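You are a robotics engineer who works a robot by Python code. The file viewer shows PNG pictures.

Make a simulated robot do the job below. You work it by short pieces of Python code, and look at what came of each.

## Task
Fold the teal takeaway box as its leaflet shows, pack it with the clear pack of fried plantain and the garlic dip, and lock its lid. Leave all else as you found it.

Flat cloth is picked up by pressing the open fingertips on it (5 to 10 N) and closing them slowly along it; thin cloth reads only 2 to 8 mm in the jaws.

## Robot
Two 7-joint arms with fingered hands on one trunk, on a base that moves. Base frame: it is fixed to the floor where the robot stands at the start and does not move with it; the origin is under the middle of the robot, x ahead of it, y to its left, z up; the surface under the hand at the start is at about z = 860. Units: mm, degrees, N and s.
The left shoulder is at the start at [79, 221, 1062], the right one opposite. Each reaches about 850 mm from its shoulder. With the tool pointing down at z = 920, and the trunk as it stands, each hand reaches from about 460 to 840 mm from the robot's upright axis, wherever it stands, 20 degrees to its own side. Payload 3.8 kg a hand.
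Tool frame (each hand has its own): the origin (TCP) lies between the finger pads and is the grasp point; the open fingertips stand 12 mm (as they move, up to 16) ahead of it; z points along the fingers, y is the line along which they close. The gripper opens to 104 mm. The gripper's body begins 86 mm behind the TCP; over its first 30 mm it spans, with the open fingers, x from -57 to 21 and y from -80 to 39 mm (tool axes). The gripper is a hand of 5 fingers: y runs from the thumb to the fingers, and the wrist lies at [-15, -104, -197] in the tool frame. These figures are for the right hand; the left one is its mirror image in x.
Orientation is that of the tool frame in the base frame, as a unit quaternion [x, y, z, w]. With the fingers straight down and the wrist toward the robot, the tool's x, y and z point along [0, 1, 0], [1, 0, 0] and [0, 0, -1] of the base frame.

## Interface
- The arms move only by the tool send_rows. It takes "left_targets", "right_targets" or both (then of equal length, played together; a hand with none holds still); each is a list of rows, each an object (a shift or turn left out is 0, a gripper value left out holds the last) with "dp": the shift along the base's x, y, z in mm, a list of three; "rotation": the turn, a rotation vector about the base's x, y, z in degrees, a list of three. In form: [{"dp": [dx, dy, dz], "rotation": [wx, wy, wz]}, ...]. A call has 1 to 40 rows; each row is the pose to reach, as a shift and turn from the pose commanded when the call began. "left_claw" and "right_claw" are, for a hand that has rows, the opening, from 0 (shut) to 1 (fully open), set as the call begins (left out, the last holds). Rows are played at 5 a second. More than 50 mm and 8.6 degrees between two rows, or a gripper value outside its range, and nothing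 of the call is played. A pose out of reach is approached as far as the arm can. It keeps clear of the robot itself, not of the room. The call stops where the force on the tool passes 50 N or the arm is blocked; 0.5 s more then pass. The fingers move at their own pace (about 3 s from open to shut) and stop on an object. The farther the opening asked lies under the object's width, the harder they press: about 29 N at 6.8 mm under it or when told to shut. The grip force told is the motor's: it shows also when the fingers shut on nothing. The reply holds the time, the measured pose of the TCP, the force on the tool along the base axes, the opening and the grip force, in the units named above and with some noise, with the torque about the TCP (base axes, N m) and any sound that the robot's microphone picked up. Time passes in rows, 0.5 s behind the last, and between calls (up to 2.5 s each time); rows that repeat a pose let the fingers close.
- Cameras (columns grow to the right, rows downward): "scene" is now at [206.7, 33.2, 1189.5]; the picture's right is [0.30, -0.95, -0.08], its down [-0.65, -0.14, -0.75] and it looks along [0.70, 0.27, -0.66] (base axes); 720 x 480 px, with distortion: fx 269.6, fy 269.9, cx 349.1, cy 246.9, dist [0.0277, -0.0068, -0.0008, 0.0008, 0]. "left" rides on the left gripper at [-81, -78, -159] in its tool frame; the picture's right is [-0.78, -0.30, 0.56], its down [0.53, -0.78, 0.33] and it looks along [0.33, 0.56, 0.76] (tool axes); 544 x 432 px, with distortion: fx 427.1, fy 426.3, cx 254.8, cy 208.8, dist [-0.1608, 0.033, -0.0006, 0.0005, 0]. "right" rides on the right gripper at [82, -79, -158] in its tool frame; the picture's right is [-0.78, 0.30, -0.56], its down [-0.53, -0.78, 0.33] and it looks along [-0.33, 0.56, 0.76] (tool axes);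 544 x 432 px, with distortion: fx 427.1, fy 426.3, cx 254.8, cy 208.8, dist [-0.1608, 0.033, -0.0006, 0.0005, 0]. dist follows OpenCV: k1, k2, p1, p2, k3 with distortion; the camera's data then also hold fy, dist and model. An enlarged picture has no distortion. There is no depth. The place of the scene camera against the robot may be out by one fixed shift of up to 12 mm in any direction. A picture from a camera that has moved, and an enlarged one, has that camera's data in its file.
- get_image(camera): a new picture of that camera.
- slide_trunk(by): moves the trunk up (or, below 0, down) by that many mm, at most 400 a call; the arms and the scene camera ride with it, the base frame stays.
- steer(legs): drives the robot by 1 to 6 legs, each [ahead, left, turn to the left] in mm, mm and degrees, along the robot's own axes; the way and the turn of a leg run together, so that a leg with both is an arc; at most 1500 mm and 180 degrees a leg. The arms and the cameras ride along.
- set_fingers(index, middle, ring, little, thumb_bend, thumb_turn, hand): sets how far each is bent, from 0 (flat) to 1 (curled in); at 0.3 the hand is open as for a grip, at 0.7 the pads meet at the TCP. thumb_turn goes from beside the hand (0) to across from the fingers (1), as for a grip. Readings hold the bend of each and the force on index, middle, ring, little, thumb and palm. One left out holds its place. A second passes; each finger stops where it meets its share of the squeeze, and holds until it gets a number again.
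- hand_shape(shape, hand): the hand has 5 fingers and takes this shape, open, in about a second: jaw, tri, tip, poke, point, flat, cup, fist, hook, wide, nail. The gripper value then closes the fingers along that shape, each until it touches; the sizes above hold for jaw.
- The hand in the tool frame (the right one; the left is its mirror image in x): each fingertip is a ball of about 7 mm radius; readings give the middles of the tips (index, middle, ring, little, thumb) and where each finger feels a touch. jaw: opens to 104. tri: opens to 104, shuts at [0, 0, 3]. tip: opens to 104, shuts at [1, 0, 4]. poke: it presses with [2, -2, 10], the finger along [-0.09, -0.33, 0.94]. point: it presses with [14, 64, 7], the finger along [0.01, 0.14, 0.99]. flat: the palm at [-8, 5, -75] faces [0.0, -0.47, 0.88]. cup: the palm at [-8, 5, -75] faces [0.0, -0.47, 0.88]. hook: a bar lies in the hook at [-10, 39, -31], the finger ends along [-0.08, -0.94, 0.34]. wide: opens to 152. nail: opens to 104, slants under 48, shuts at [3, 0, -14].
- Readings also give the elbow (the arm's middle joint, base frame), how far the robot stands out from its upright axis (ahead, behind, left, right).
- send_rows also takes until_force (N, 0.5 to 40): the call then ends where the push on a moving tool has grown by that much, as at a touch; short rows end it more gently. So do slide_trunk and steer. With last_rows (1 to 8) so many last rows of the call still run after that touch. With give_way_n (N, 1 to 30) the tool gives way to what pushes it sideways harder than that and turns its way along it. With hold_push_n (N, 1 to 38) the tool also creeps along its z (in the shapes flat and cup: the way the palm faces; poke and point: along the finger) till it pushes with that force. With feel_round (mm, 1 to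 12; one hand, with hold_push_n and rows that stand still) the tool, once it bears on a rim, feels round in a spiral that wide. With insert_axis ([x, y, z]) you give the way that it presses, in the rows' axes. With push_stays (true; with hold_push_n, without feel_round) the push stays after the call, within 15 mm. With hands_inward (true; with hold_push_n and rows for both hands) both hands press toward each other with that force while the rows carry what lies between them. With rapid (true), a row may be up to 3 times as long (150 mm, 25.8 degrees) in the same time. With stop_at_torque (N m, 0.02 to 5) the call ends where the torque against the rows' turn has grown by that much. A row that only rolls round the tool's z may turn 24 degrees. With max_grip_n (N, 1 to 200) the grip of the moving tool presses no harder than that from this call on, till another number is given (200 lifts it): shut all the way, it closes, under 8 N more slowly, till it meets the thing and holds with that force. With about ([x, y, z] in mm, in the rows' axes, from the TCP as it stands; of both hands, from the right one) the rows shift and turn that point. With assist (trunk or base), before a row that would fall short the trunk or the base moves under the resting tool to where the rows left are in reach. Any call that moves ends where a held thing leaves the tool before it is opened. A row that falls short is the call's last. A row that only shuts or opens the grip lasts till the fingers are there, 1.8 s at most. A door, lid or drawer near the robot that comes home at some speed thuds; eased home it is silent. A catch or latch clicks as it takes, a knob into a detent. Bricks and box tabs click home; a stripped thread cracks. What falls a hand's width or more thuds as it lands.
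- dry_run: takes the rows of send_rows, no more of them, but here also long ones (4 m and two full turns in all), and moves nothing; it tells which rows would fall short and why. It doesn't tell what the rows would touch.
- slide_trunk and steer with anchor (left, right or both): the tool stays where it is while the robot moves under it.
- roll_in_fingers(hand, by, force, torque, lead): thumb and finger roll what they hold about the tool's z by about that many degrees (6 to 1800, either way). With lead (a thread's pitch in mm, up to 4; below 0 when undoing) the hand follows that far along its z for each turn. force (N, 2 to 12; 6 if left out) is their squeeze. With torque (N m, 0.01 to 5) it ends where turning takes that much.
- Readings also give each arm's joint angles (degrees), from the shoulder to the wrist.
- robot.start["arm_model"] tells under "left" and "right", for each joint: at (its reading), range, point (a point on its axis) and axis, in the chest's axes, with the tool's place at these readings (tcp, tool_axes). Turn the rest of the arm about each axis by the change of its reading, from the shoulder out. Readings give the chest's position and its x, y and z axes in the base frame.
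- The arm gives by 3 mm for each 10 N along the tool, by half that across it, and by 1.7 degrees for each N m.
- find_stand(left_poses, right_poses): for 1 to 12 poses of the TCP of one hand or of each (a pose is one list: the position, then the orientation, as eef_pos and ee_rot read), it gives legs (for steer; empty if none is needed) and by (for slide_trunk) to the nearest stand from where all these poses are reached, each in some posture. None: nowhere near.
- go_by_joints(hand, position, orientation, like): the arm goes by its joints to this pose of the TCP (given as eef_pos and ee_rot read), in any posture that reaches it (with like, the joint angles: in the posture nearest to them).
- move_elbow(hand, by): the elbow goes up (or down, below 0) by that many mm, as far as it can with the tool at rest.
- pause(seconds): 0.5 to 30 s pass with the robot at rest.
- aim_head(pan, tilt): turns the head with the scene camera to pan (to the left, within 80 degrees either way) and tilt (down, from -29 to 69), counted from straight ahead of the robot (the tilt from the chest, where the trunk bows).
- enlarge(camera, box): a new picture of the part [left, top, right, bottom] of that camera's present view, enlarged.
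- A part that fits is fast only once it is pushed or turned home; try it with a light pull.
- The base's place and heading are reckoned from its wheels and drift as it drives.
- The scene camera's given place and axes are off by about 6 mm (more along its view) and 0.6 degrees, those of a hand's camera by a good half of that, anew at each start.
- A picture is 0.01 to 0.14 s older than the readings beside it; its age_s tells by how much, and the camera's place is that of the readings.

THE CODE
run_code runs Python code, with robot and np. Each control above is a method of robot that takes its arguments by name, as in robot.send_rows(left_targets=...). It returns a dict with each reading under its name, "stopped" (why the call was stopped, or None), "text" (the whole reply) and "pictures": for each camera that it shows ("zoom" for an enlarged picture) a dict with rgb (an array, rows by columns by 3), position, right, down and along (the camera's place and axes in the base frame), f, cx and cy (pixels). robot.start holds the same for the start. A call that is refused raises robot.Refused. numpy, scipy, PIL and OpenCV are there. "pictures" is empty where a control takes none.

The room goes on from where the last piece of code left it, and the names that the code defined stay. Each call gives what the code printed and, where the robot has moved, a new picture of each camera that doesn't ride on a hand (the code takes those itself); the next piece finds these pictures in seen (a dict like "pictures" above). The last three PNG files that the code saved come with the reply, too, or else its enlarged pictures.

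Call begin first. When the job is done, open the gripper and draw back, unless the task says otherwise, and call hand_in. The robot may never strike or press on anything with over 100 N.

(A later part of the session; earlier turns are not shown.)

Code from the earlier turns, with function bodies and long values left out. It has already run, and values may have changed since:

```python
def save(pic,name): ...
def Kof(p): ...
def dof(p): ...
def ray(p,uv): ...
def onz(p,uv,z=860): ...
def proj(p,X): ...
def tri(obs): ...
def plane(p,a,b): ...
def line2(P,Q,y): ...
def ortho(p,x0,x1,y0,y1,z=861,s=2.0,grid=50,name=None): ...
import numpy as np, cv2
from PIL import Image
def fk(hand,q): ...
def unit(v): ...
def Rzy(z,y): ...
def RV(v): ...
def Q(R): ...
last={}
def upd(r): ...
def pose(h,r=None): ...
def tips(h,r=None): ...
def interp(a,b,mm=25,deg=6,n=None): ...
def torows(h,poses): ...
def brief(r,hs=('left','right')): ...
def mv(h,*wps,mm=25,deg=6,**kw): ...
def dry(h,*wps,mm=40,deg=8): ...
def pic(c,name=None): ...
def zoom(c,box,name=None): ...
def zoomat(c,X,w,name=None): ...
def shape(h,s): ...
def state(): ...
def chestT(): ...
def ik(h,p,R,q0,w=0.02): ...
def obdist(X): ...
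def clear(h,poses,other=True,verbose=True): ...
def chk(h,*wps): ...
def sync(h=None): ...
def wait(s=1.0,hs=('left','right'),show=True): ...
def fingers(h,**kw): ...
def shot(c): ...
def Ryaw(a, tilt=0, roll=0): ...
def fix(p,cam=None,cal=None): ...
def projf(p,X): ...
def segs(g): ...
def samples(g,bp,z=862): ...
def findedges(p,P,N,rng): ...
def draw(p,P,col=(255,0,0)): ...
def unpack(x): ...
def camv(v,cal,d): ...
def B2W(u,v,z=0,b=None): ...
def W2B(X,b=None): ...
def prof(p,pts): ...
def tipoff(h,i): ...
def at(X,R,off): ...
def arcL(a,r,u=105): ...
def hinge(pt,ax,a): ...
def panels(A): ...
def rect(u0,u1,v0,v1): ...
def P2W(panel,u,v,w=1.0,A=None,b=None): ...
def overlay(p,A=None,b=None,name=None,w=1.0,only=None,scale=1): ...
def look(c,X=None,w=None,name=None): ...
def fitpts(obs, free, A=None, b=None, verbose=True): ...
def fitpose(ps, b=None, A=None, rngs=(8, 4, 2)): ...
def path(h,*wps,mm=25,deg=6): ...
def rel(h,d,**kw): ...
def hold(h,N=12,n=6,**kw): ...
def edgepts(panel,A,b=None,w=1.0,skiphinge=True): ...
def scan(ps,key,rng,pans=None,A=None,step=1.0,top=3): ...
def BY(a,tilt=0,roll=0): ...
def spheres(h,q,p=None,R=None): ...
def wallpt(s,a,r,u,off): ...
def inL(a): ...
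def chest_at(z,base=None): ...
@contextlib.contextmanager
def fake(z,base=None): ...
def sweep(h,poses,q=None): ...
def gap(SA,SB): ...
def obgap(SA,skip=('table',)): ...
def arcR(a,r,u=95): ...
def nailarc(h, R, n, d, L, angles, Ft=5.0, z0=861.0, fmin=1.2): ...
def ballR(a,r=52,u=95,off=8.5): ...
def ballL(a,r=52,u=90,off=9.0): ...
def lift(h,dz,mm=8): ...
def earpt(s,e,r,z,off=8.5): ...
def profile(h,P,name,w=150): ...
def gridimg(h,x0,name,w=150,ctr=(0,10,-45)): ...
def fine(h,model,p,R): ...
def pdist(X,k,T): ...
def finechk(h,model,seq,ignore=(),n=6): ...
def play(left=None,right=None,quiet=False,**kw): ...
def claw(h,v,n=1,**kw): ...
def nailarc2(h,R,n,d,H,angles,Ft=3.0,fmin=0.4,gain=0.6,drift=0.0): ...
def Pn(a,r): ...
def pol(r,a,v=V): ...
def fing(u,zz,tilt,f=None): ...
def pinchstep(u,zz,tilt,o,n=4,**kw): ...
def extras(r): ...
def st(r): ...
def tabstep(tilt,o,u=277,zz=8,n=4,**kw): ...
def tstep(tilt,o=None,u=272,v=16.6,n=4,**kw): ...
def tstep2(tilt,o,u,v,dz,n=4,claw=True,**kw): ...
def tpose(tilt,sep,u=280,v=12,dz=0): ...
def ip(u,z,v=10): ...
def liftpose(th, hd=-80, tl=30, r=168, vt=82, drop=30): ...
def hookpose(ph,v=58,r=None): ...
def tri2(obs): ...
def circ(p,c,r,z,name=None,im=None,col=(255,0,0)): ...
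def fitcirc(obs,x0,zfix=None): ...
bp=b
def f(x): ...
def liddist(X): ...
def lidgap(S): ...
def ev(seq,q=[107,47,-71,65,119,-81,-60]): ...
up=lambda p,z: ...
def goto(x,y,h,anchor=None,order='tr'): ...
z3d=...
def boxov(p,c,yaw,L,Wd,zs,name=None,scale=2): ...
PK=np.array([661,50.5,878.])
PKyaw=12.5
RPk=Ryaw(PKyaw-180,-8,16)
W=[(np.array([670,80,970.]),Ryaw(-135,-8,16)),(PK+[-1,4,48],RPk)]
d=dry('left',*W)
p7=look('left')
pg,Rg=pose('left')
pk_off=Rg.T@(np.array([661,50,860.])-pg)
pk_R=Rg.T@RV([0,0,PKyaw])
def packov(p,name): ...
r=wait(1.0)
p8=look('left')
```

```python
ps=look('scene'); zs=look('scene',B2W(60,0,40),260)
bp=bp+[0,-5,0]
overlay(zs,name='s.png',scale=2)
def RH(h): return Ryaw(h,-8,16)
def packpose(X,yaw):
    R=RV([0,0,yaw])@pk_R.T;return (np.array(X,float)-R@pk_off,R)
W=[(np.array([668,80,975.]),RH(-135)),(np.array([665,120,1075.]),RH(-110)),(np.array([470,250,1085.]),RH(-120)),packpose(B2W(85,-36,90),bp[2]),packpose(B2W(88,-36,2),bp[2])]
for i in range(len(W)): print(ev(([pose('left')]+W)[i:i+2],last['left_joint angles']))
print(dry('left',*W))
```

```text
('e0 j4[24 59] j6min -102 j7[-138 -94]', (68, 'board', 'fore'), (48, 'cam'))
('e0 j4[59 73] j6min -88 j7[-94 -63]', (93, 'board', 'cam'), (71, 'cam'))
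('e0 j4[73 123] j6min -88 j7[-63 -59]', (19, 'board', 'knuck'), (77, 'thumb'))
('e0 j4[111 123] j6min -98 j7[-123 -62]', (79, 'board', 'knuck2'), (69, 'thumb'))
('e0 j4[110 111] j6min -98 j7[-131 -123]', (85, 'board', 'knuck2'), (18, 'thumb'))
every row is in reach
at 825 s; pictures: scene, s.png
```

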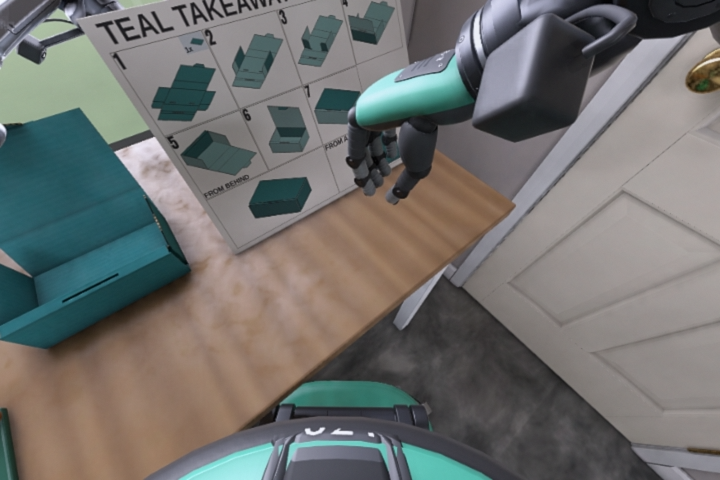

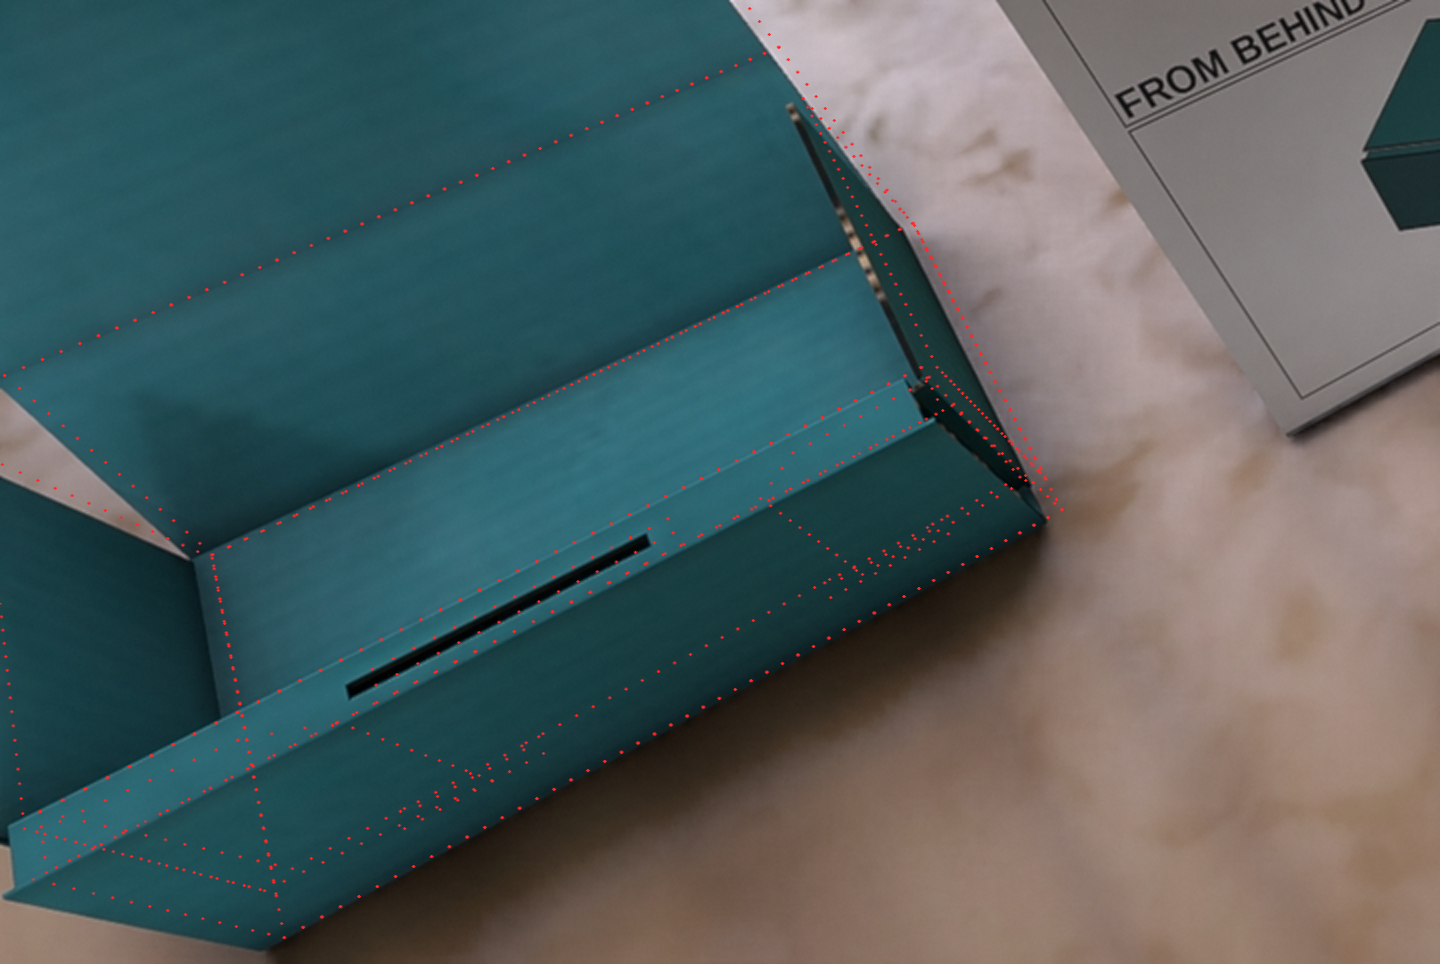

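```python
W=[(np.array([668,80,975.]),RH(-135)),(np.array([665,120,1075.]),RH(-110)),(np.array([625,265,1088.]),RH(-110)),(np.array([480,275,1088.]),RH(-120)),packpose(B2W(82,-32,85),bp[2])]
print(ev([pose('left')]+W,last['left_joint angles']));d=dry('left',*W);print(d)
if 'every' in d:
    r=mv('left',*W[:3],mm=20,deg=5)
    if not r['stopped']: r=mv('left',*W[3:],mm=20,deg=5)
    p9=look('left'); overlay(p9,name='l.png',scale=2); packov(p9,'l0.png')
```

```text
('e0 j4[24 120] j6min -102 j7[-138 -63]', (68, 'board', 'fore'), (48, 'cam'))
every row is in reach
t=829.6 stop=None
 L p=[625.3, 266.4, 1089.0] F=[-0.2, -0.8, -1.0] T=[-0.02, 0.01, 0.01] open=53.7 ff=[3.5, 1.8, 1.0, 0.0, 6.2, 0.0] err=[0.3 1.4 1. ] rot 0.4
  left_touch: [[-5.6, 29.7, 5.1], [11.1, 28.6, 4.7], [26.4, 28.0, 0.5], None, [-0.3, -29.0, 1.9]]
t=833.9 stop=None
 L p=[470.9, 249.5, 967.7] F=[-0.1, 0.1, -0.7] T=[-0.01, -0.02, 0.01] open=53.5 ff=[3.7, 1.7, 0.7, 0.1, 6.3, 0.1] err=[ 0.9 -0.8  0.2] rot 0.3
  left_touch: [[-6.0, 30.2, 4.1], [9.7, 29.6, 5.2], [27.1, 27.9, 0.7], None, [0.0, -28.7, 1.1]]
at 834 s; pictures: scene, l.png, l0.png
```

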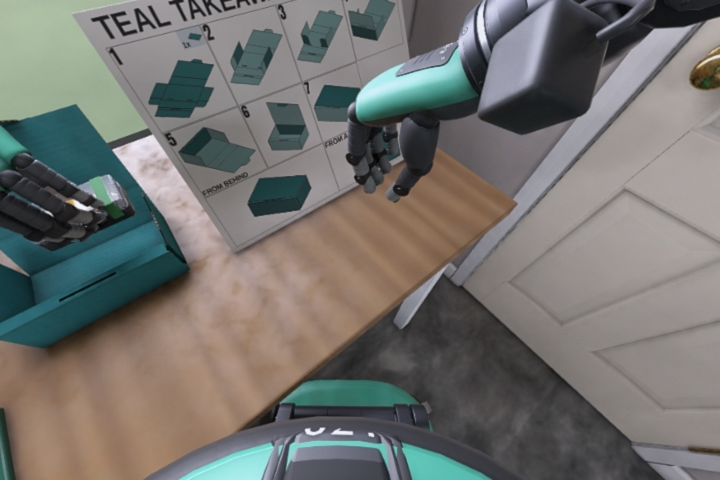

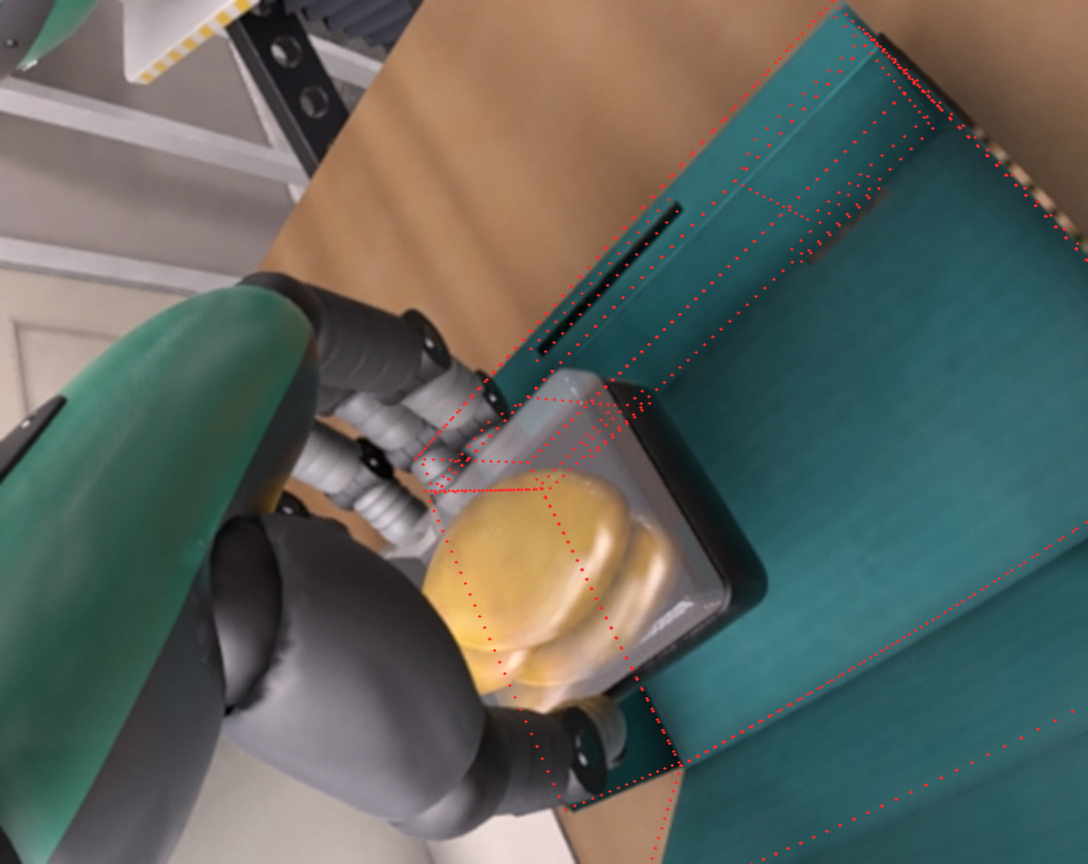

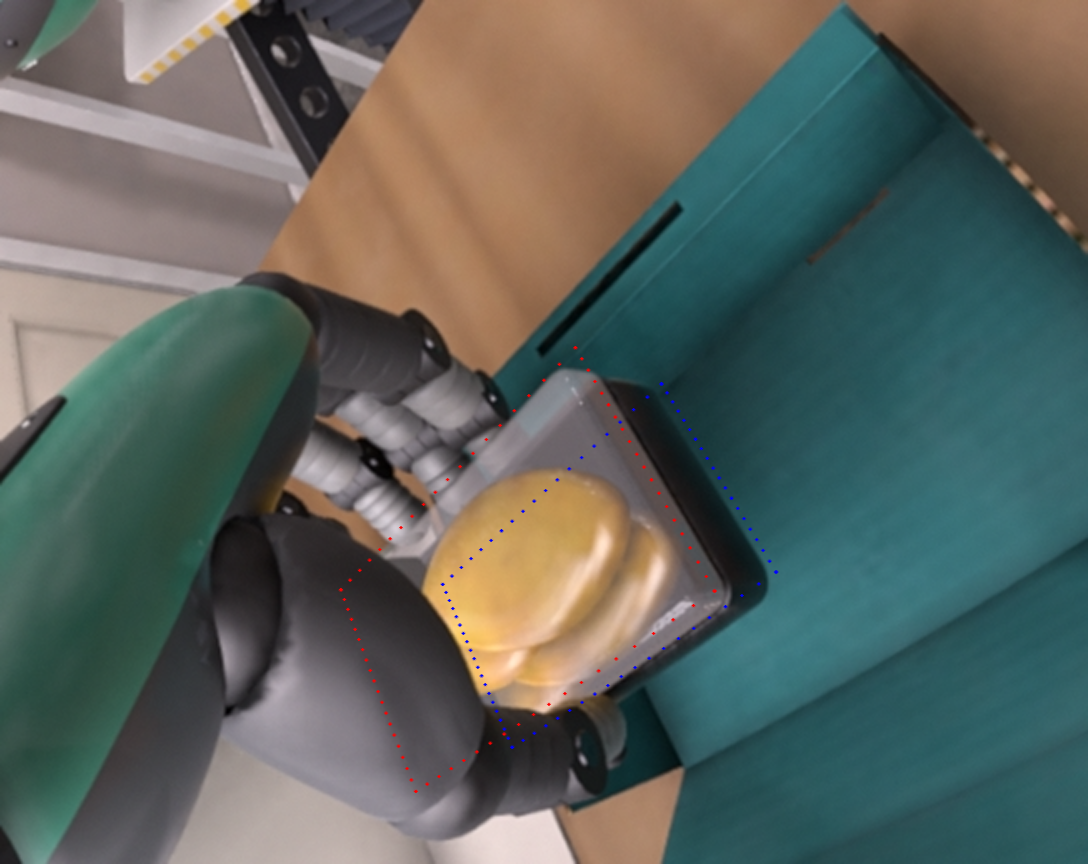

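```python
obs=[(p9,(341,382.5),'b',(127.5,-95.7,1.5)),(p9,(285.5,404),'sR',(126.3,-153.9,1)),(p9,(340,103),'st',(-64.1,31.4,0)),(p9,(270.5,176.5),'st',(-64.1,-31.4,0)),(p9,(439,23),'st',(-73.2,93.7,0))]
A,b=fitpts(obs,['pose']); bp=b
T1=packpose(B2W(86,-36,66),bp[2]);T2=packpose(B2W(86,-36,10),bp[2]);T3=packpose(B2W(86,-36,-4),bp[2])
for i in range(5): print(W2B(T2[0]+T2[1]@tipoff('left',i)))
r=mv('left',T1,quiet=True); r=mv('left',T2,mm=6,until_force=2)
p10=look('left'); overlay(p10,name='l.png',scale=2); zs=look('scene',B2W(60,-30,40),220,name='s.png')
```

```text
{} [389.81 280.09  -0.04] res [ 0.4  0.3 -1.6  1.7  0.4 -0.9 -1.4  0.   0.4 -0.9]
[ 52.42 -28.39  22.82]
[ 51.67 -43.56  26.8 ]
[ 51.31 -58.8   34.63]
[ 52.59 -69.73  51.62]
[121.63 -32.77  34.08]
t=837.2 stop=None
 L p=[475.9, 247.3, 891.7] F=[0.0, -0.8, -0.8] T=[0.02, -0.02, 0.02] open=53.2 ff=[3.5, 2.2, 1.5, 0.0, 7.0, 0.0] err=[-0.1 -0.5 -0.8] rot 0.4
  left_touch: [[-6.0, 30.4, 5.0], [11.4, 29.1, 5.0], [27.5, 27.3, 0.4], None, [1.1, -29.3, 2.2]]
at 837 s; pictures: scene, l.png, s.png
```

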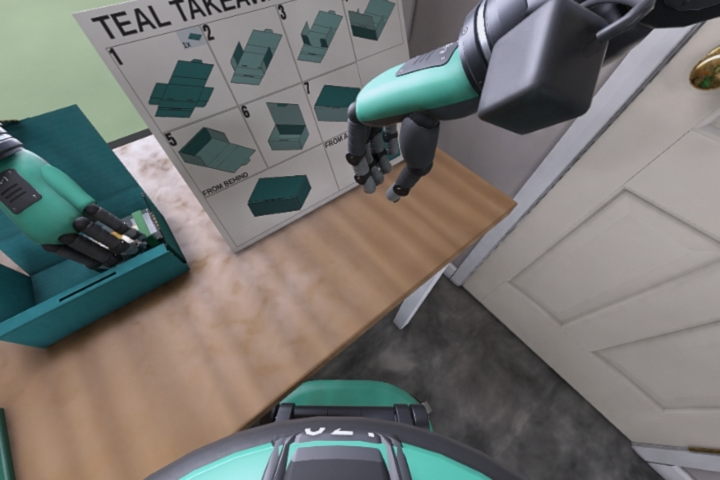

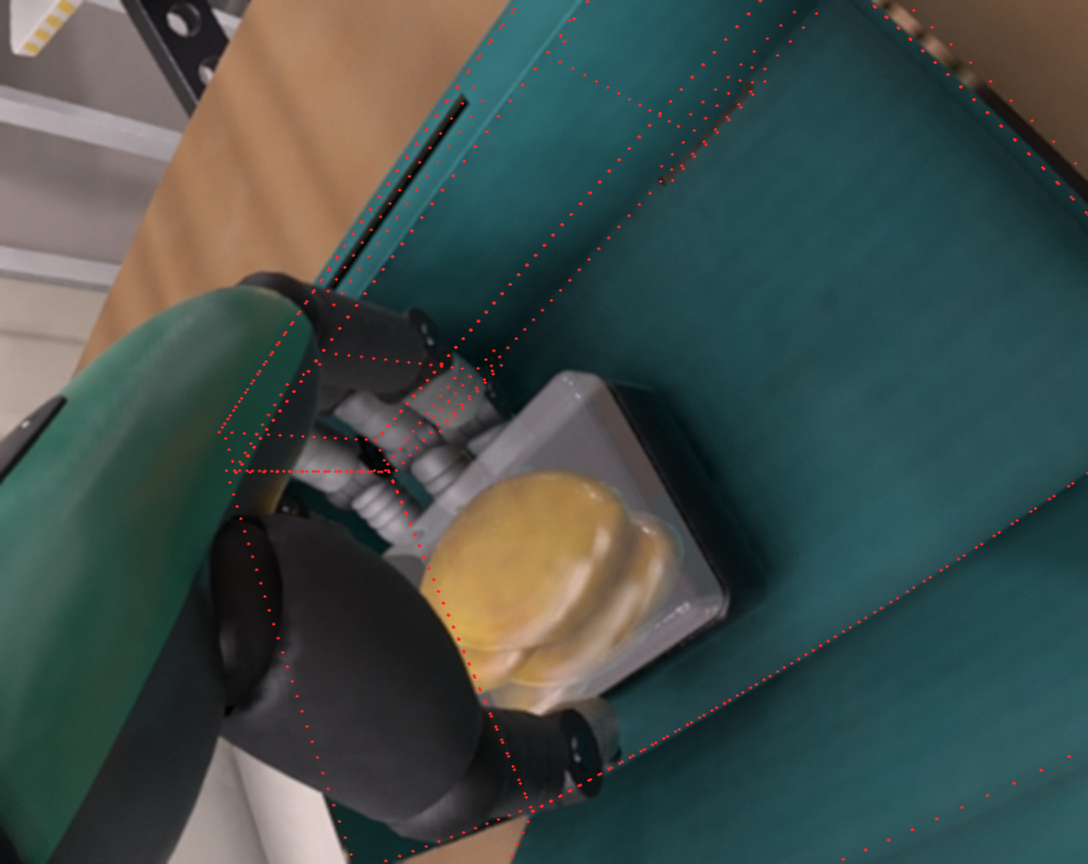

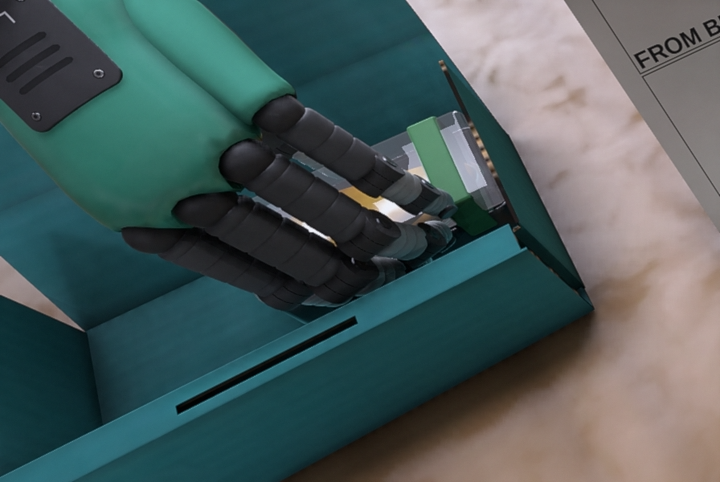

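```python
r=mv('left',packpose(B2W(85,-36,3.0),bp[2]),mm=3,until_force=2.5)
r=wait(0.8)
for k in range(4):
    if last['left_mean force'][2]>-0.3: break
    rel('left',[0,0,-1],quiet=True); r=wait(0.8)
print(W2B(pose('left')[0]+pose('left')[1]@pk_off))
r=claw('left',0.65,6); print(extras(r))
print(W2B(tips('left')))
p10=look('left'); overlay(p10,name='l.png',scale=2)
```

```text
t=838.2 stop=None
 L p=[474.6, 248.7, 884.5] F=[-0.3, 0.2, -0.8] T=[-0.04, 0.02, -0.04] open=54.0 ff=[3.6, 1.7, 1.0, 0.0, 6.4, 0.0] err=[-0.4  0.9 -1. ] rot 0.4
  left_touch: [[-5.8, 29.6, 5.0], [10.5, 28.4, 5.4], [27.1, 28.4, -0.7], None, [-0.1, -28.7, 2.6]]
t=839.0 stop=None
 L p=[474.4, 248.8, 884.5] F=[0.3, 0.2, -1.4] T=[0.01, 0.0, 0.01] open=54.0 ff=[3.5, 1.6, 1.0, 0.0, 6.4, 0.0] err=[-0.6  1.  -1. ] rot 0.3
 R p=[236.9, -52.0, 1023.9] F=[-0.1, 0.5, -0.3] T=[0.0, 0.0, 0.03] open=11.4 ff=[0.1, 0.0, 0.0, 0.0, 0.0, 0.1] err=[ -88.1 -162.    33.9] rot 16.9
  left_mean force: [0.22, 0.04, -0.96]
  left_touch: [[-5.9, 29.1, 5.0], [11.2, 28.5, 5.1], [27.1, 29.0, 0.1], None, [0.7, -29.1, 3.4]]
  right_mean force: [-0.38, -0.01, 0.07]
t=840.4 stop=None
 L p=[475.4, 247.6, 885.4] F=[0.6, -0.1, -0.9] T=[-0.01, -0.01, 0.01] open=54.0 ff=[3.5, 1.7, 1.1, 0.0, 6.3, 0.0] err=[ 0.2 -0.3  0.6] rot 0.3
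 R p=[236.9, -52.0, 1023.9] F=[0.0, -0.2, -0.2] T=[0.02, -0.03, 0.0] open=11.4 ff=[0.1, 0.0, 0.0, 0.0, 0.0, 0.1] err=[ -88.1 -162.    33.9] rot 16.9
  left_mean force: [0.02, 0.02, -1.23]
  left_touch: [[-6.2, 30.1, 5.2], [10.5, 29.2, 4.7], [26.7, 28.2, 0.9], None, [0.1, -29.3, 3.1]]
  right_mean force: [-0.05, 0.3, 0.11]
t=841.8 stop=None
 L p=[474.4, 248.1, 883.9] F=[0.7, 0.6, 1.0] T=[-0.02, 0.04, -0.08] open=54.2 ff=[3.7, 1.9, 1.0, 0.0, 6.3, 0.0] err=[-0.7  0.4  0.3] rot 0.3
 R p=[236.7, -52.0, 1023.9] F=[-0.1, 0.4, -0.1] T=[0.01, 0.01, 0.01] open=11.4 ff=[0.0, 0.0, 0.0, 0.1, 0.0, 0.0] err=[ -88.3 -162.    33.9] rot 16.9
  left_mean force: [-0.28, 0.0, 0.76]
  left_touch: [[-6.6, 30.0, 5.3], [10.9, 28.0, 5.2], [27.8, 27.3, 0.6], None, [-0.2, -29.5, 3.4]]
  right_mean force: [0.15, 0.23, -0.21]
[ 84.46 -35.6    1.39]
t=844.0 stop=None
 L p=[475.2, 247.7, 883.4] F=[-1.2, 0.6, 0.5] T=[0.01, 0.01, -0.01] open=69.3 ff=[0.0, 0.0, 0.0, 0.0, 0.0, 0.0] err=[-0.   0.1 -0.1] rot 0.4
  left_mean force: [0.48, 0.07, 0.31]
  right_mean force: [-0.08, -0.11, 0.14]
[]
[[ 46.56 -27.6   11.66]
 [ 45.65 -44.2   16.46]
 [ 43.73 -58.35  25.45]
 [ 40.39 -69.95  40.76]
 [126.8  -33.48  27.13]]
at 844 s; pictures: scene, l.png
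```

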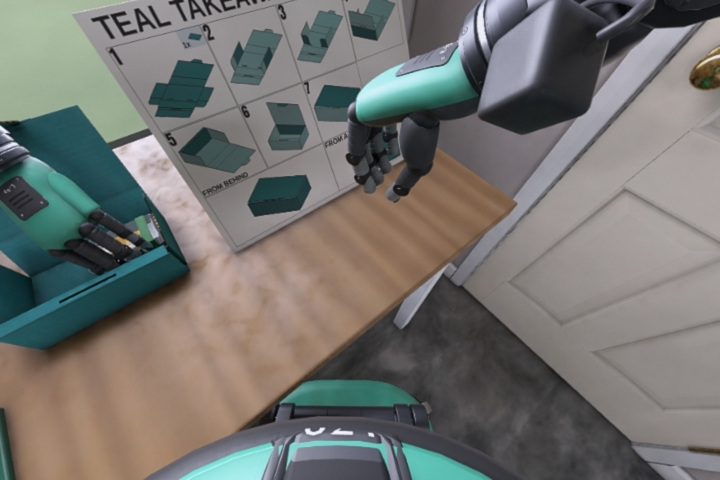

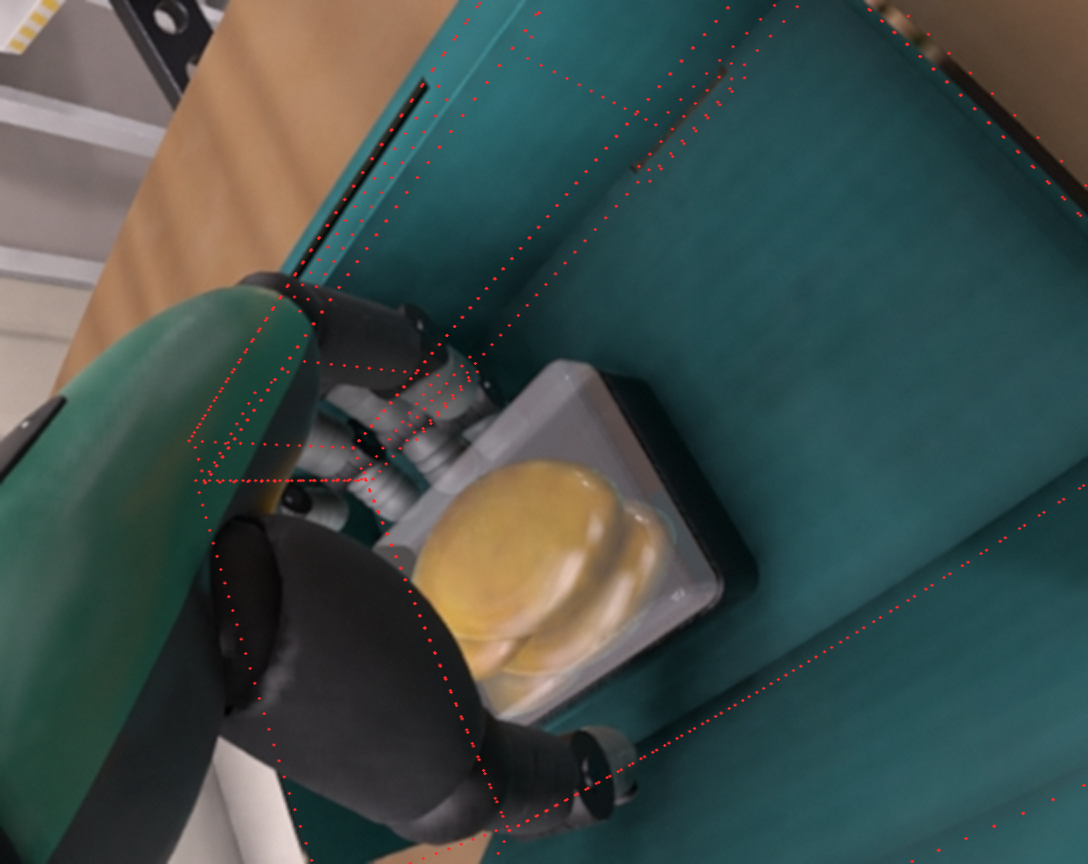

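```python
r=rel('left',[0,0,40],mm=6,until_force=3); 
r=rel('left',[-3,10,60],mm=15,quiet=True)
p11=look('left'); overlay(p11,name='l.png',scale=2); zs=look('scene',B2W(60,-10,40),240,name='s.png')
```

```text
t=846.0 stop=None
 L p=[474.0, 248.1, 924.5] F=[1.2, 0.3, 0.4] T=[0.01, 0.05, -0.02] open=69.3 ff=[0.1, 0.1, 0.0, 0.0, 0.1, 0.0] err=[-1.7  0.3  1. ] rot 0.4
at 848 s; pictures: scene, l.png, s.png
```

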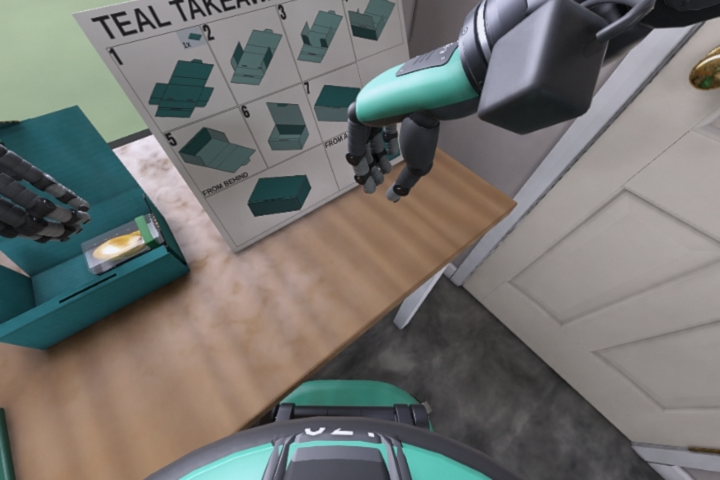

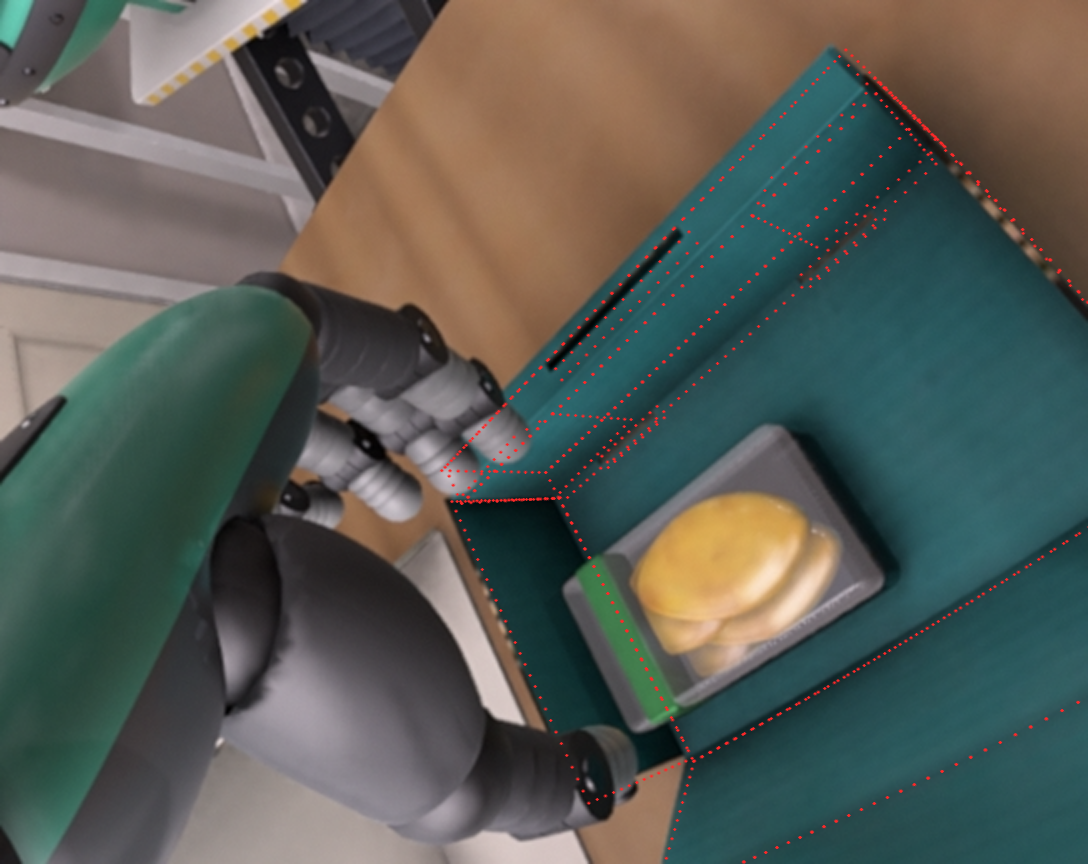

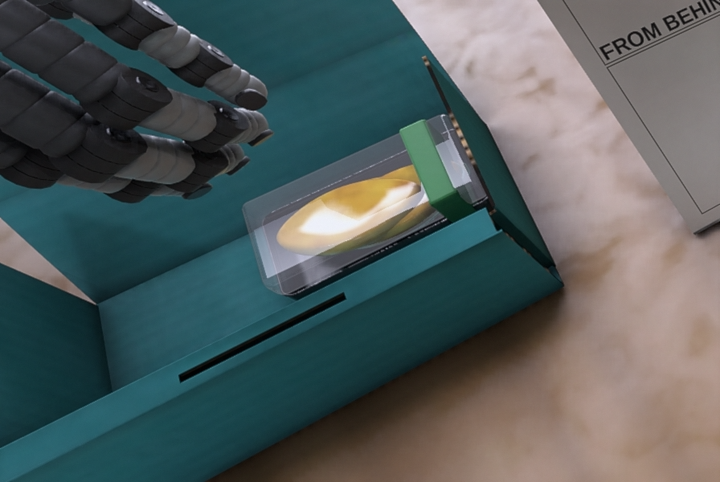

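```python
obs=[(p11,(343,379.5),'b',(127.5,-95.7,1.5)),(p11,(340,116),'st',(-64.1,31.4,0)),(p11,(275,184),'st',(-64.1,-31.4,0)),(p11,(433,42),'st',(-73.2,93.7,0)),(p11,(278,249),'inn',(-128.7,-95,0))]
A,b=fitpts(obs,['pose']); bp=b
DP=np.array([704.5,-46,881.])
for hd,tl,ro in[(-85,0,8),(-80,0,8),(-75,0,5),(-85,3,10),(-90,0,14),(-75,-4,8)]:
    R=Ryaw(hd,tl,ro);R2=BY(-180,tl,ro)
    print(hd,tl,ro,ev([(np.array([680,100,1040.]),Ryaw(-100,0)),(up(DP,930),R),(DP,R)],[95,51,-58,52,106,-102,-70]),
      ev([(B2W(78,55,110),R2),(B2W(80,55,23),R2)],last['left_joint angles']))
```

```text
{} [387.04 279.05   0.07] res [ 0.7 -2.8  1.4 -0.3  0.1  0.3 -1.   1.5  0.4  1.2]
-85 0 8 ('e0 j4[43 54] j6min -90 j7[-57 -44]', (46, 'board', 'fore'), (37, 'fore')) ('e0 j4[106 108] j6min -110 j7[-135 -128]', (104, 'crank', 'knuck'), (15, 'thumb'))
-80 0 8 ('e0 j4[47 56] j6min -90 j7[-57 -35]', (45, 'board', 'fore'), (37, 'fore')) ('e0 j4[106 108] j6min -110 j7[-135 -128]', (104, 'crank', 'knuck'), (15, 'thumb'))
-75 0 5 ('e0 j4[46 56] j6min -90 j7[-57 -30]', (45, 'board', 'fore'), (38, 'fore')) ('e0 j4[106 108] j6min -111 j7[-132 -125]', (107, 'crank', 'knuck'), (14, 'wr'))
-85 3 10 ('e0 j4[49 56] j6min -90 j7[-57 -42]', (53, 'board', 'cam'), (27, 'fore')) ('e0 j4[103 105] j6min -111 j7[-138 -130]', (106, 'crank', 'knuck'), (13, 'thumb'))
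-90 0 14 ('e0 j4[49 56] j6min -90 j7[-57 -47]', (49, 'board', 'fore'), (33, 'fore')) ('e0 j4[106 108] j6min -107 j7[-142 -134]', (100, 'crank', 'knuck'), (15, 'thumb'))
-75 -4 8 ('e0 j4[45 56] j6min -90 j7[-57 -28]', (32, 'board', 'fore'), (49, 'fore')) ('e0 j4[110 111] j6min -107 j7[-135 -128]', (100, 'crank', 'knuck'), (18, 'thumb'))
at 848 s; pictures: none, as the robot has not moved
```

```python
RD=Ryaw(-85,0,10)
W=[(np.array([480,275,1070.]),Ryaw(-125,-4,12)),(np.array([625,255,1075.]),Ryaw(-105,0,10)),(np.array([690,90,1040.]),Ryaw(-90,0,10)),(np.array([700,10,965.]),RD)]
print(ev([pose('left')]+W,last['left_joint angles']));d=dry('left',*W);print(d)
if 'every' in d:
    r=mv('left',*W[:2],quiet=True); shape('left','tri')
    r=mv('left',*W[2:],left_claw=0.75); state()
    p12=look('left',name='l.png'); z12=look('left',DP,220,name='l1.png')
    print([tipoff('left',i) for i in range(5)])
```

```text
('e0 j4[62 116] j6min -100 j7[-123 -39]', (38, 'board', 'cam'), (57, 'thumb'))
every row is in reach
t=855.5 stop=None
 L p=[697.3, 11.0, 965.6] F=[-0.6, -0.1, -0.3] T=[0.01, 0.01, -0.03] open=77.5 ff=[0.0, 0.0, 0.0, 0.1, 0.0, 0.0] err=[-2.7  1.   0.6] rot 0.2
chest [-8.8, 181.3, 1149.7] pitch 8.3 base [-18.2, 189.0, -36.9] travel [-222.0, 234.0]
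left tri q [84.7, 44.4, -61.9, 63.1, 86.5, -66.1, -38.5] elbow [446.0, 349.3, 1102.5]
right jaw q [76.8, 49.9, -52.3, 138.6, 78.6, -81.6, 27.9] elbow [-79.2, -305.2, 1087.8]
[array([-7.7, 46.1,  4. ]), array([ 9.8, 47.1,  3.6]), array([ 24.9,  -7.2, -55.1]), array([ 37.7,  -9.2, -61.6]), array([  0.3, -47.2,   2.9])]
at 855 s; pictures: scene, l.png, l1.png
```

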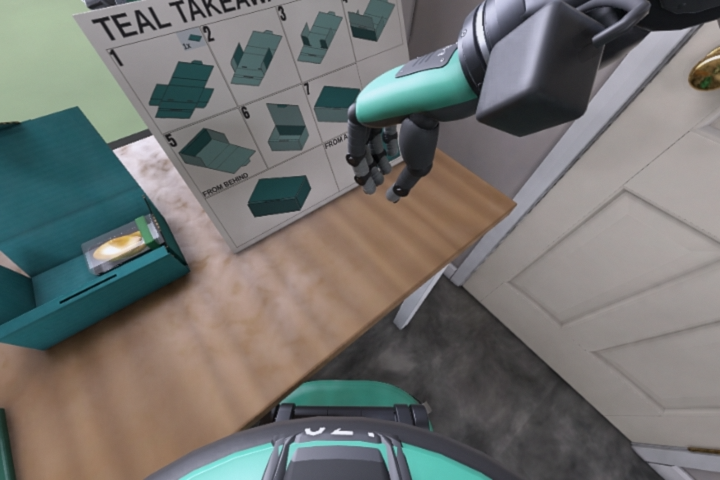

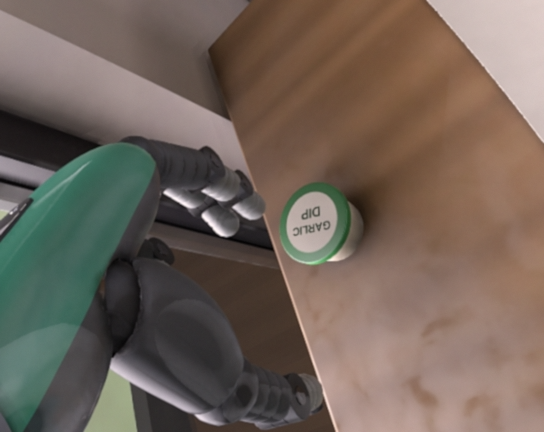

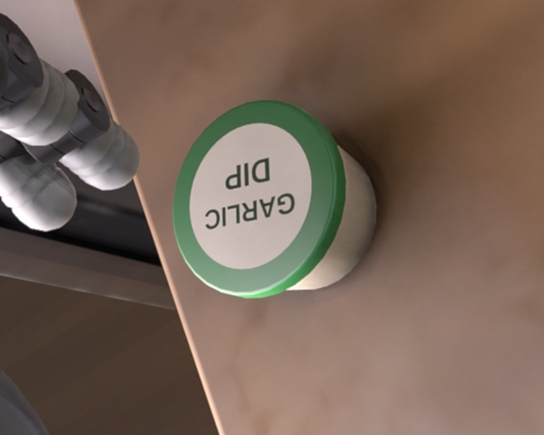

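```python
print(tri2([(z12,(250,196)),(z3d,(241,192))]))
lab=[(258,124),(311,180),(250,269),(190,212),(215,145),(295,235)]
for z in(892,894,896): print(z,fitcirc([(z12,q) for q in lab],[704,-46,20],z))
print(fitcirc([(z12,q) for q in[(376,210),(372,240),(352,270),(320,288),(368,175)]],[704,-46,20],860))
c=fitcirc([(z12,q) for q in lab],[704,-46,20],894)[0]
DP=np.array([c[0],c[1],881.])
T=at(DP+[0,0,42],RD,[1,0,0]);print(ev([pose('left'),T,at(DP,RD,[1,0,0])],last['left_joint angles']));d=dry('left',T,at(DP,RD,[1,0,0]));print(d)
if 'every' in d:
    r=mv('left',T,mm=15); state()
    p13=look('left'); im=circ(p13,DP,26.2,894); im=circ(p13,DP,20.6,860,im=im,col=(0,0,255)); Image.fromarray(im).resize((1088,864)).save('l.png')
```

```text
(array([703.43, -50.17, 888.26]), array([-0.6, -0.2,  0.7, -0. ]))
892 (array([701.9, -48.4,  19.7]), array([ 0.1,  0.1,  0.2, -0. , -0.1, -0.3]))
894 (array([700.9, -47.3,  19.6]), array([ 0.1,  0.1,  0.2, -0. , -0.1, -0.3]))
896 (array([699.8, -46.1,  19.4]), array([ 0.1,  0.1,  0.2, -0. , -0.1, -0.3]))
(array([702.2, -48.9,  20.9]), array([-0.2,  0.2, -0. , -0. ,  0.1]))
('e0 j4[48 63] j6min -66 j7[-44 -39]', (43, 'board', 'cam'), (35, 'fore'))
every row is in reach
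t=857.1 stop=None
 L p=[701.8, -47.1, 924.2] F=[0.5, 0.6, -0.2] T=[-0.02, 0.01, 0.03] open=77.5 ff=[0.1, 0.0, 0.0, 0.0, 0.0, 0.0] err=[1.9 0.3 1.4] rot 0.2
chest [-8.2, 181.8, 1147.7] pitch 8.4 base [-18.2, 189.1, -36.9] travel [-222.0, 234.0]
left tri q [86.0, 32.7, -66.1, 49.0, 86.2, -60.6, -41.6] elbow [440.7, 284.9, 1099.1]
right jaw q [77.2, 49.8, -52.0, 138.6, 78.9, -81.9, 28.1] elbow [-77.3, -302.2, 1087.2]
at 857 s; pictures: scene, l.png
```

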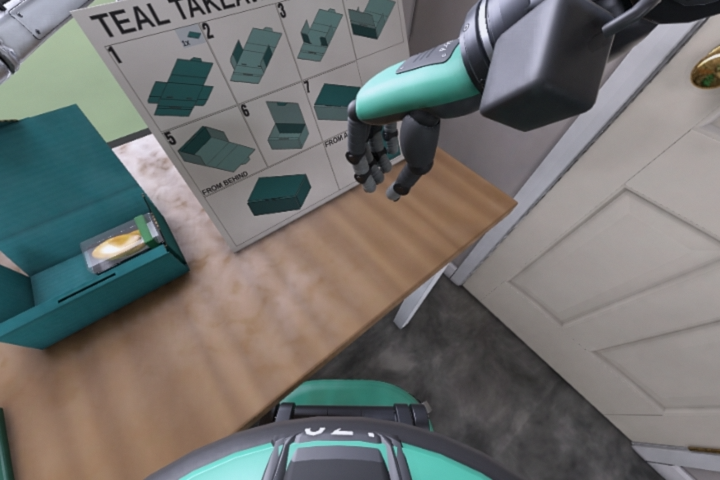

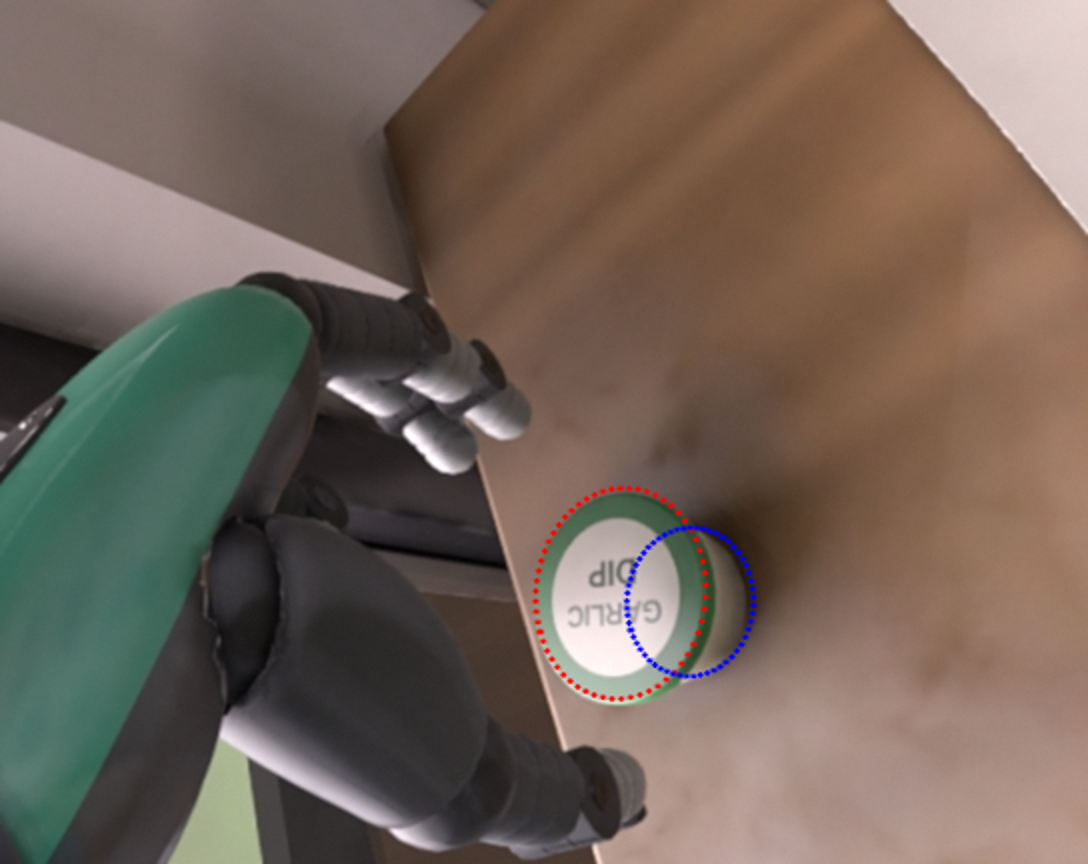

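```python
DP=np.array([702.0,-47.3,880.]);T=at(DP,RD,[1,0,0])
print(ev([pose('left'),T],last['left_joint angles']))
r=mv('left',T,mm=8,until_force=3)
if not r['stopped']:
    r=claw('left',0,8,max_grip_n=5); print(tips('left'))
    pg,Rg=pose('left')
    r=rel('left',[0,0,25],mm=6); r=wait(1.0)
p13=look('left',name='l.png')
```

```text
('e0 j4[48 49] j6min -61 j7[-44 -42]', (47, 'board', 'fore'), (35, 'fore'))
t=859.1 stop=None
 L p=[702.0, -47.1, 881.1] F=[0.1, -0.4, 0.2] T=[0.01, -0.01, 0.04] open=77.5 ff=[0.0, 0.0, 0.1, 0.1, 0.1, 0.1] err=[1.  0.3 1.3] rot 0.2
t=862.3 stop=None
 L p=[702.0, -46.9, 881.3] F=[-1.1, 0.1, 0.4] T=[-0.04, -0.04, -0.02] open=42.4 ff=[2.4, 2.1, 0.1, 0.0, 4.4, 0.0] err=[1.  0.4 1.5] rot 0.2
  left_mean force: [0.14, 0.1, 0.04]
  left_touch: [[-6.7, 22.0, 2.8], [6.9, 21.9, 1.4], None, None, [0.3, -24.4, -2.6]]
  right_mean force: [0.21, -0.05, 0.0]
[[696.19 -74.79 875.67]
 [714.11 -74.17 878.35]
 [714.84 -41.14 948.68]
 [725.37 -39.75 956.97]
 [699.92 -16.57 878.05]]
t=863.7 stop=None
 L p=[702.4, -46.0, 905.2] F=[0.3, 0.4, -0.7] T=[-0.01, 0.02, -0.01] open=42.4 ff=[2.4, 2.1, 0.0, 0.0, 4.3, 0.0] err=[1.3 0.9 0.2] rot 0.2
  left_touch: [[-6.9, 22.5, 3.0], [7.6, 22.1, 1.7], None, None, [-0.1, -25.6, -1.8]]
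t=864.7 stop=None
 L p=[702.5, -46.0, 905.2] F=[0.1, 0.1, 0.0] T=[0.01, 0.03, 0.01] open=42.4 ff=[2.4, 2.1, 0.0, 0.1, 4.5, 0.1] err=[1.4 0.9 0.2] rot 0.2
 R p=[236.9, -52.1, 1023.9] F=[0.0, -0.5, 0.0] T=[0.02, 0.0, 0.02] open=11.4 ff=[0.1, 0.1, 0.0, 0.0, 0.0, 0.1] err=[ -88.1 -162.1   33.9] rot 16.9
  left_mean force: [0.03, 0.21, -0.57]
  left_touch: [[-6.9, 21.9, 2.7], [7.3, 22.4, 1.8], None, None, [0.3, -25.0, -2.2]]
  right_mean force: [0.16, -0.11, 0.13]
at 865 s; pictures: scene, l.png
```

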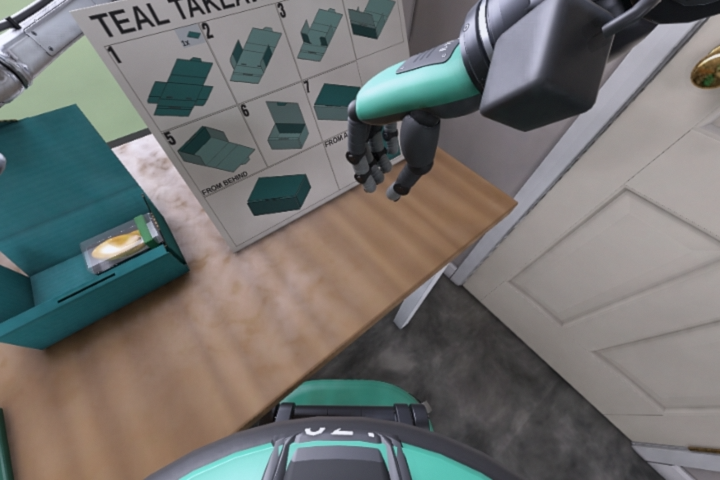

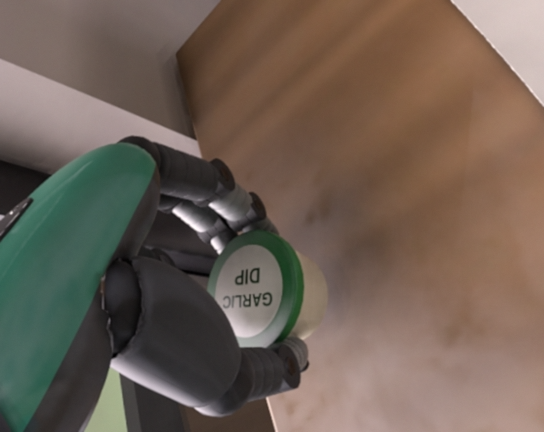

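```python
dp_off=Rg.T@(np.array([702.5,-46.5,860.])-pg)
RD2=BY(-180,0,10)
W=[(np.array([702,-10,960.]),RD),(np.array([690,100,1060.]),Ryaw(-90,0,10)),(np.array([625,265,1082.]),Ryaw(-105,0,10)),(np.array([480,320,1082.]),Ryaw(-125,0,10)),at(B2W(76,55,75),RD2,dp_off)]
print(ev([pose('left')]+W,last['left_joint angles']));d=dry('left',*W);print(d)
if 'every' in d:
    r=mv('left',*W[:3],mm=20,deg=5)
    if not r['stopped']: r=mv('left',*W[3:],mm=20,deg=5)
    p14=look('left'); overlay(p14,name='l.png',scale=2)
```

```text
('e0 j4[49 111] j6min -107 j7[-131 -39]', (38, 'board', 'cam'), (48, 'fore0'))
every row is in reach
t=869.5 stop=None
 L p=[624.6, 264.7, 1082.7] F=[0.1, -0.2, -0.5] T=[0.0, -0.02, -0.01] open=41.1 ff=[3.1, 2.2, 0.0, 0.1, 4.5, 0.0] err=[-0.4 -0.3  0.7] rot 0.1
  left_touch: [[-6.8, 23.0, 3.1], [6.9, 23.0, 2.1], None, None, [-0.7, -25.5, -2.1]]
t=873.6 stop=None
 L p=[462.5, 336.7, 955.6] F=[0.3, -0.5, -0.3] T=[-0.04, -0.02, 0.02] open=41.5 ff=[2.6, 2.3, 0.0, 0.0, 4.2, 0.0] err=[-0.1  2.1 -0.7] rot 0.3
  left_touch: [[-7.3, 22.8, 3.1], [6.2, 22.8, 2.9], None, None, [0.2, -24.9, -2.3]]
at 874 s; pictures: scene, l.png
```

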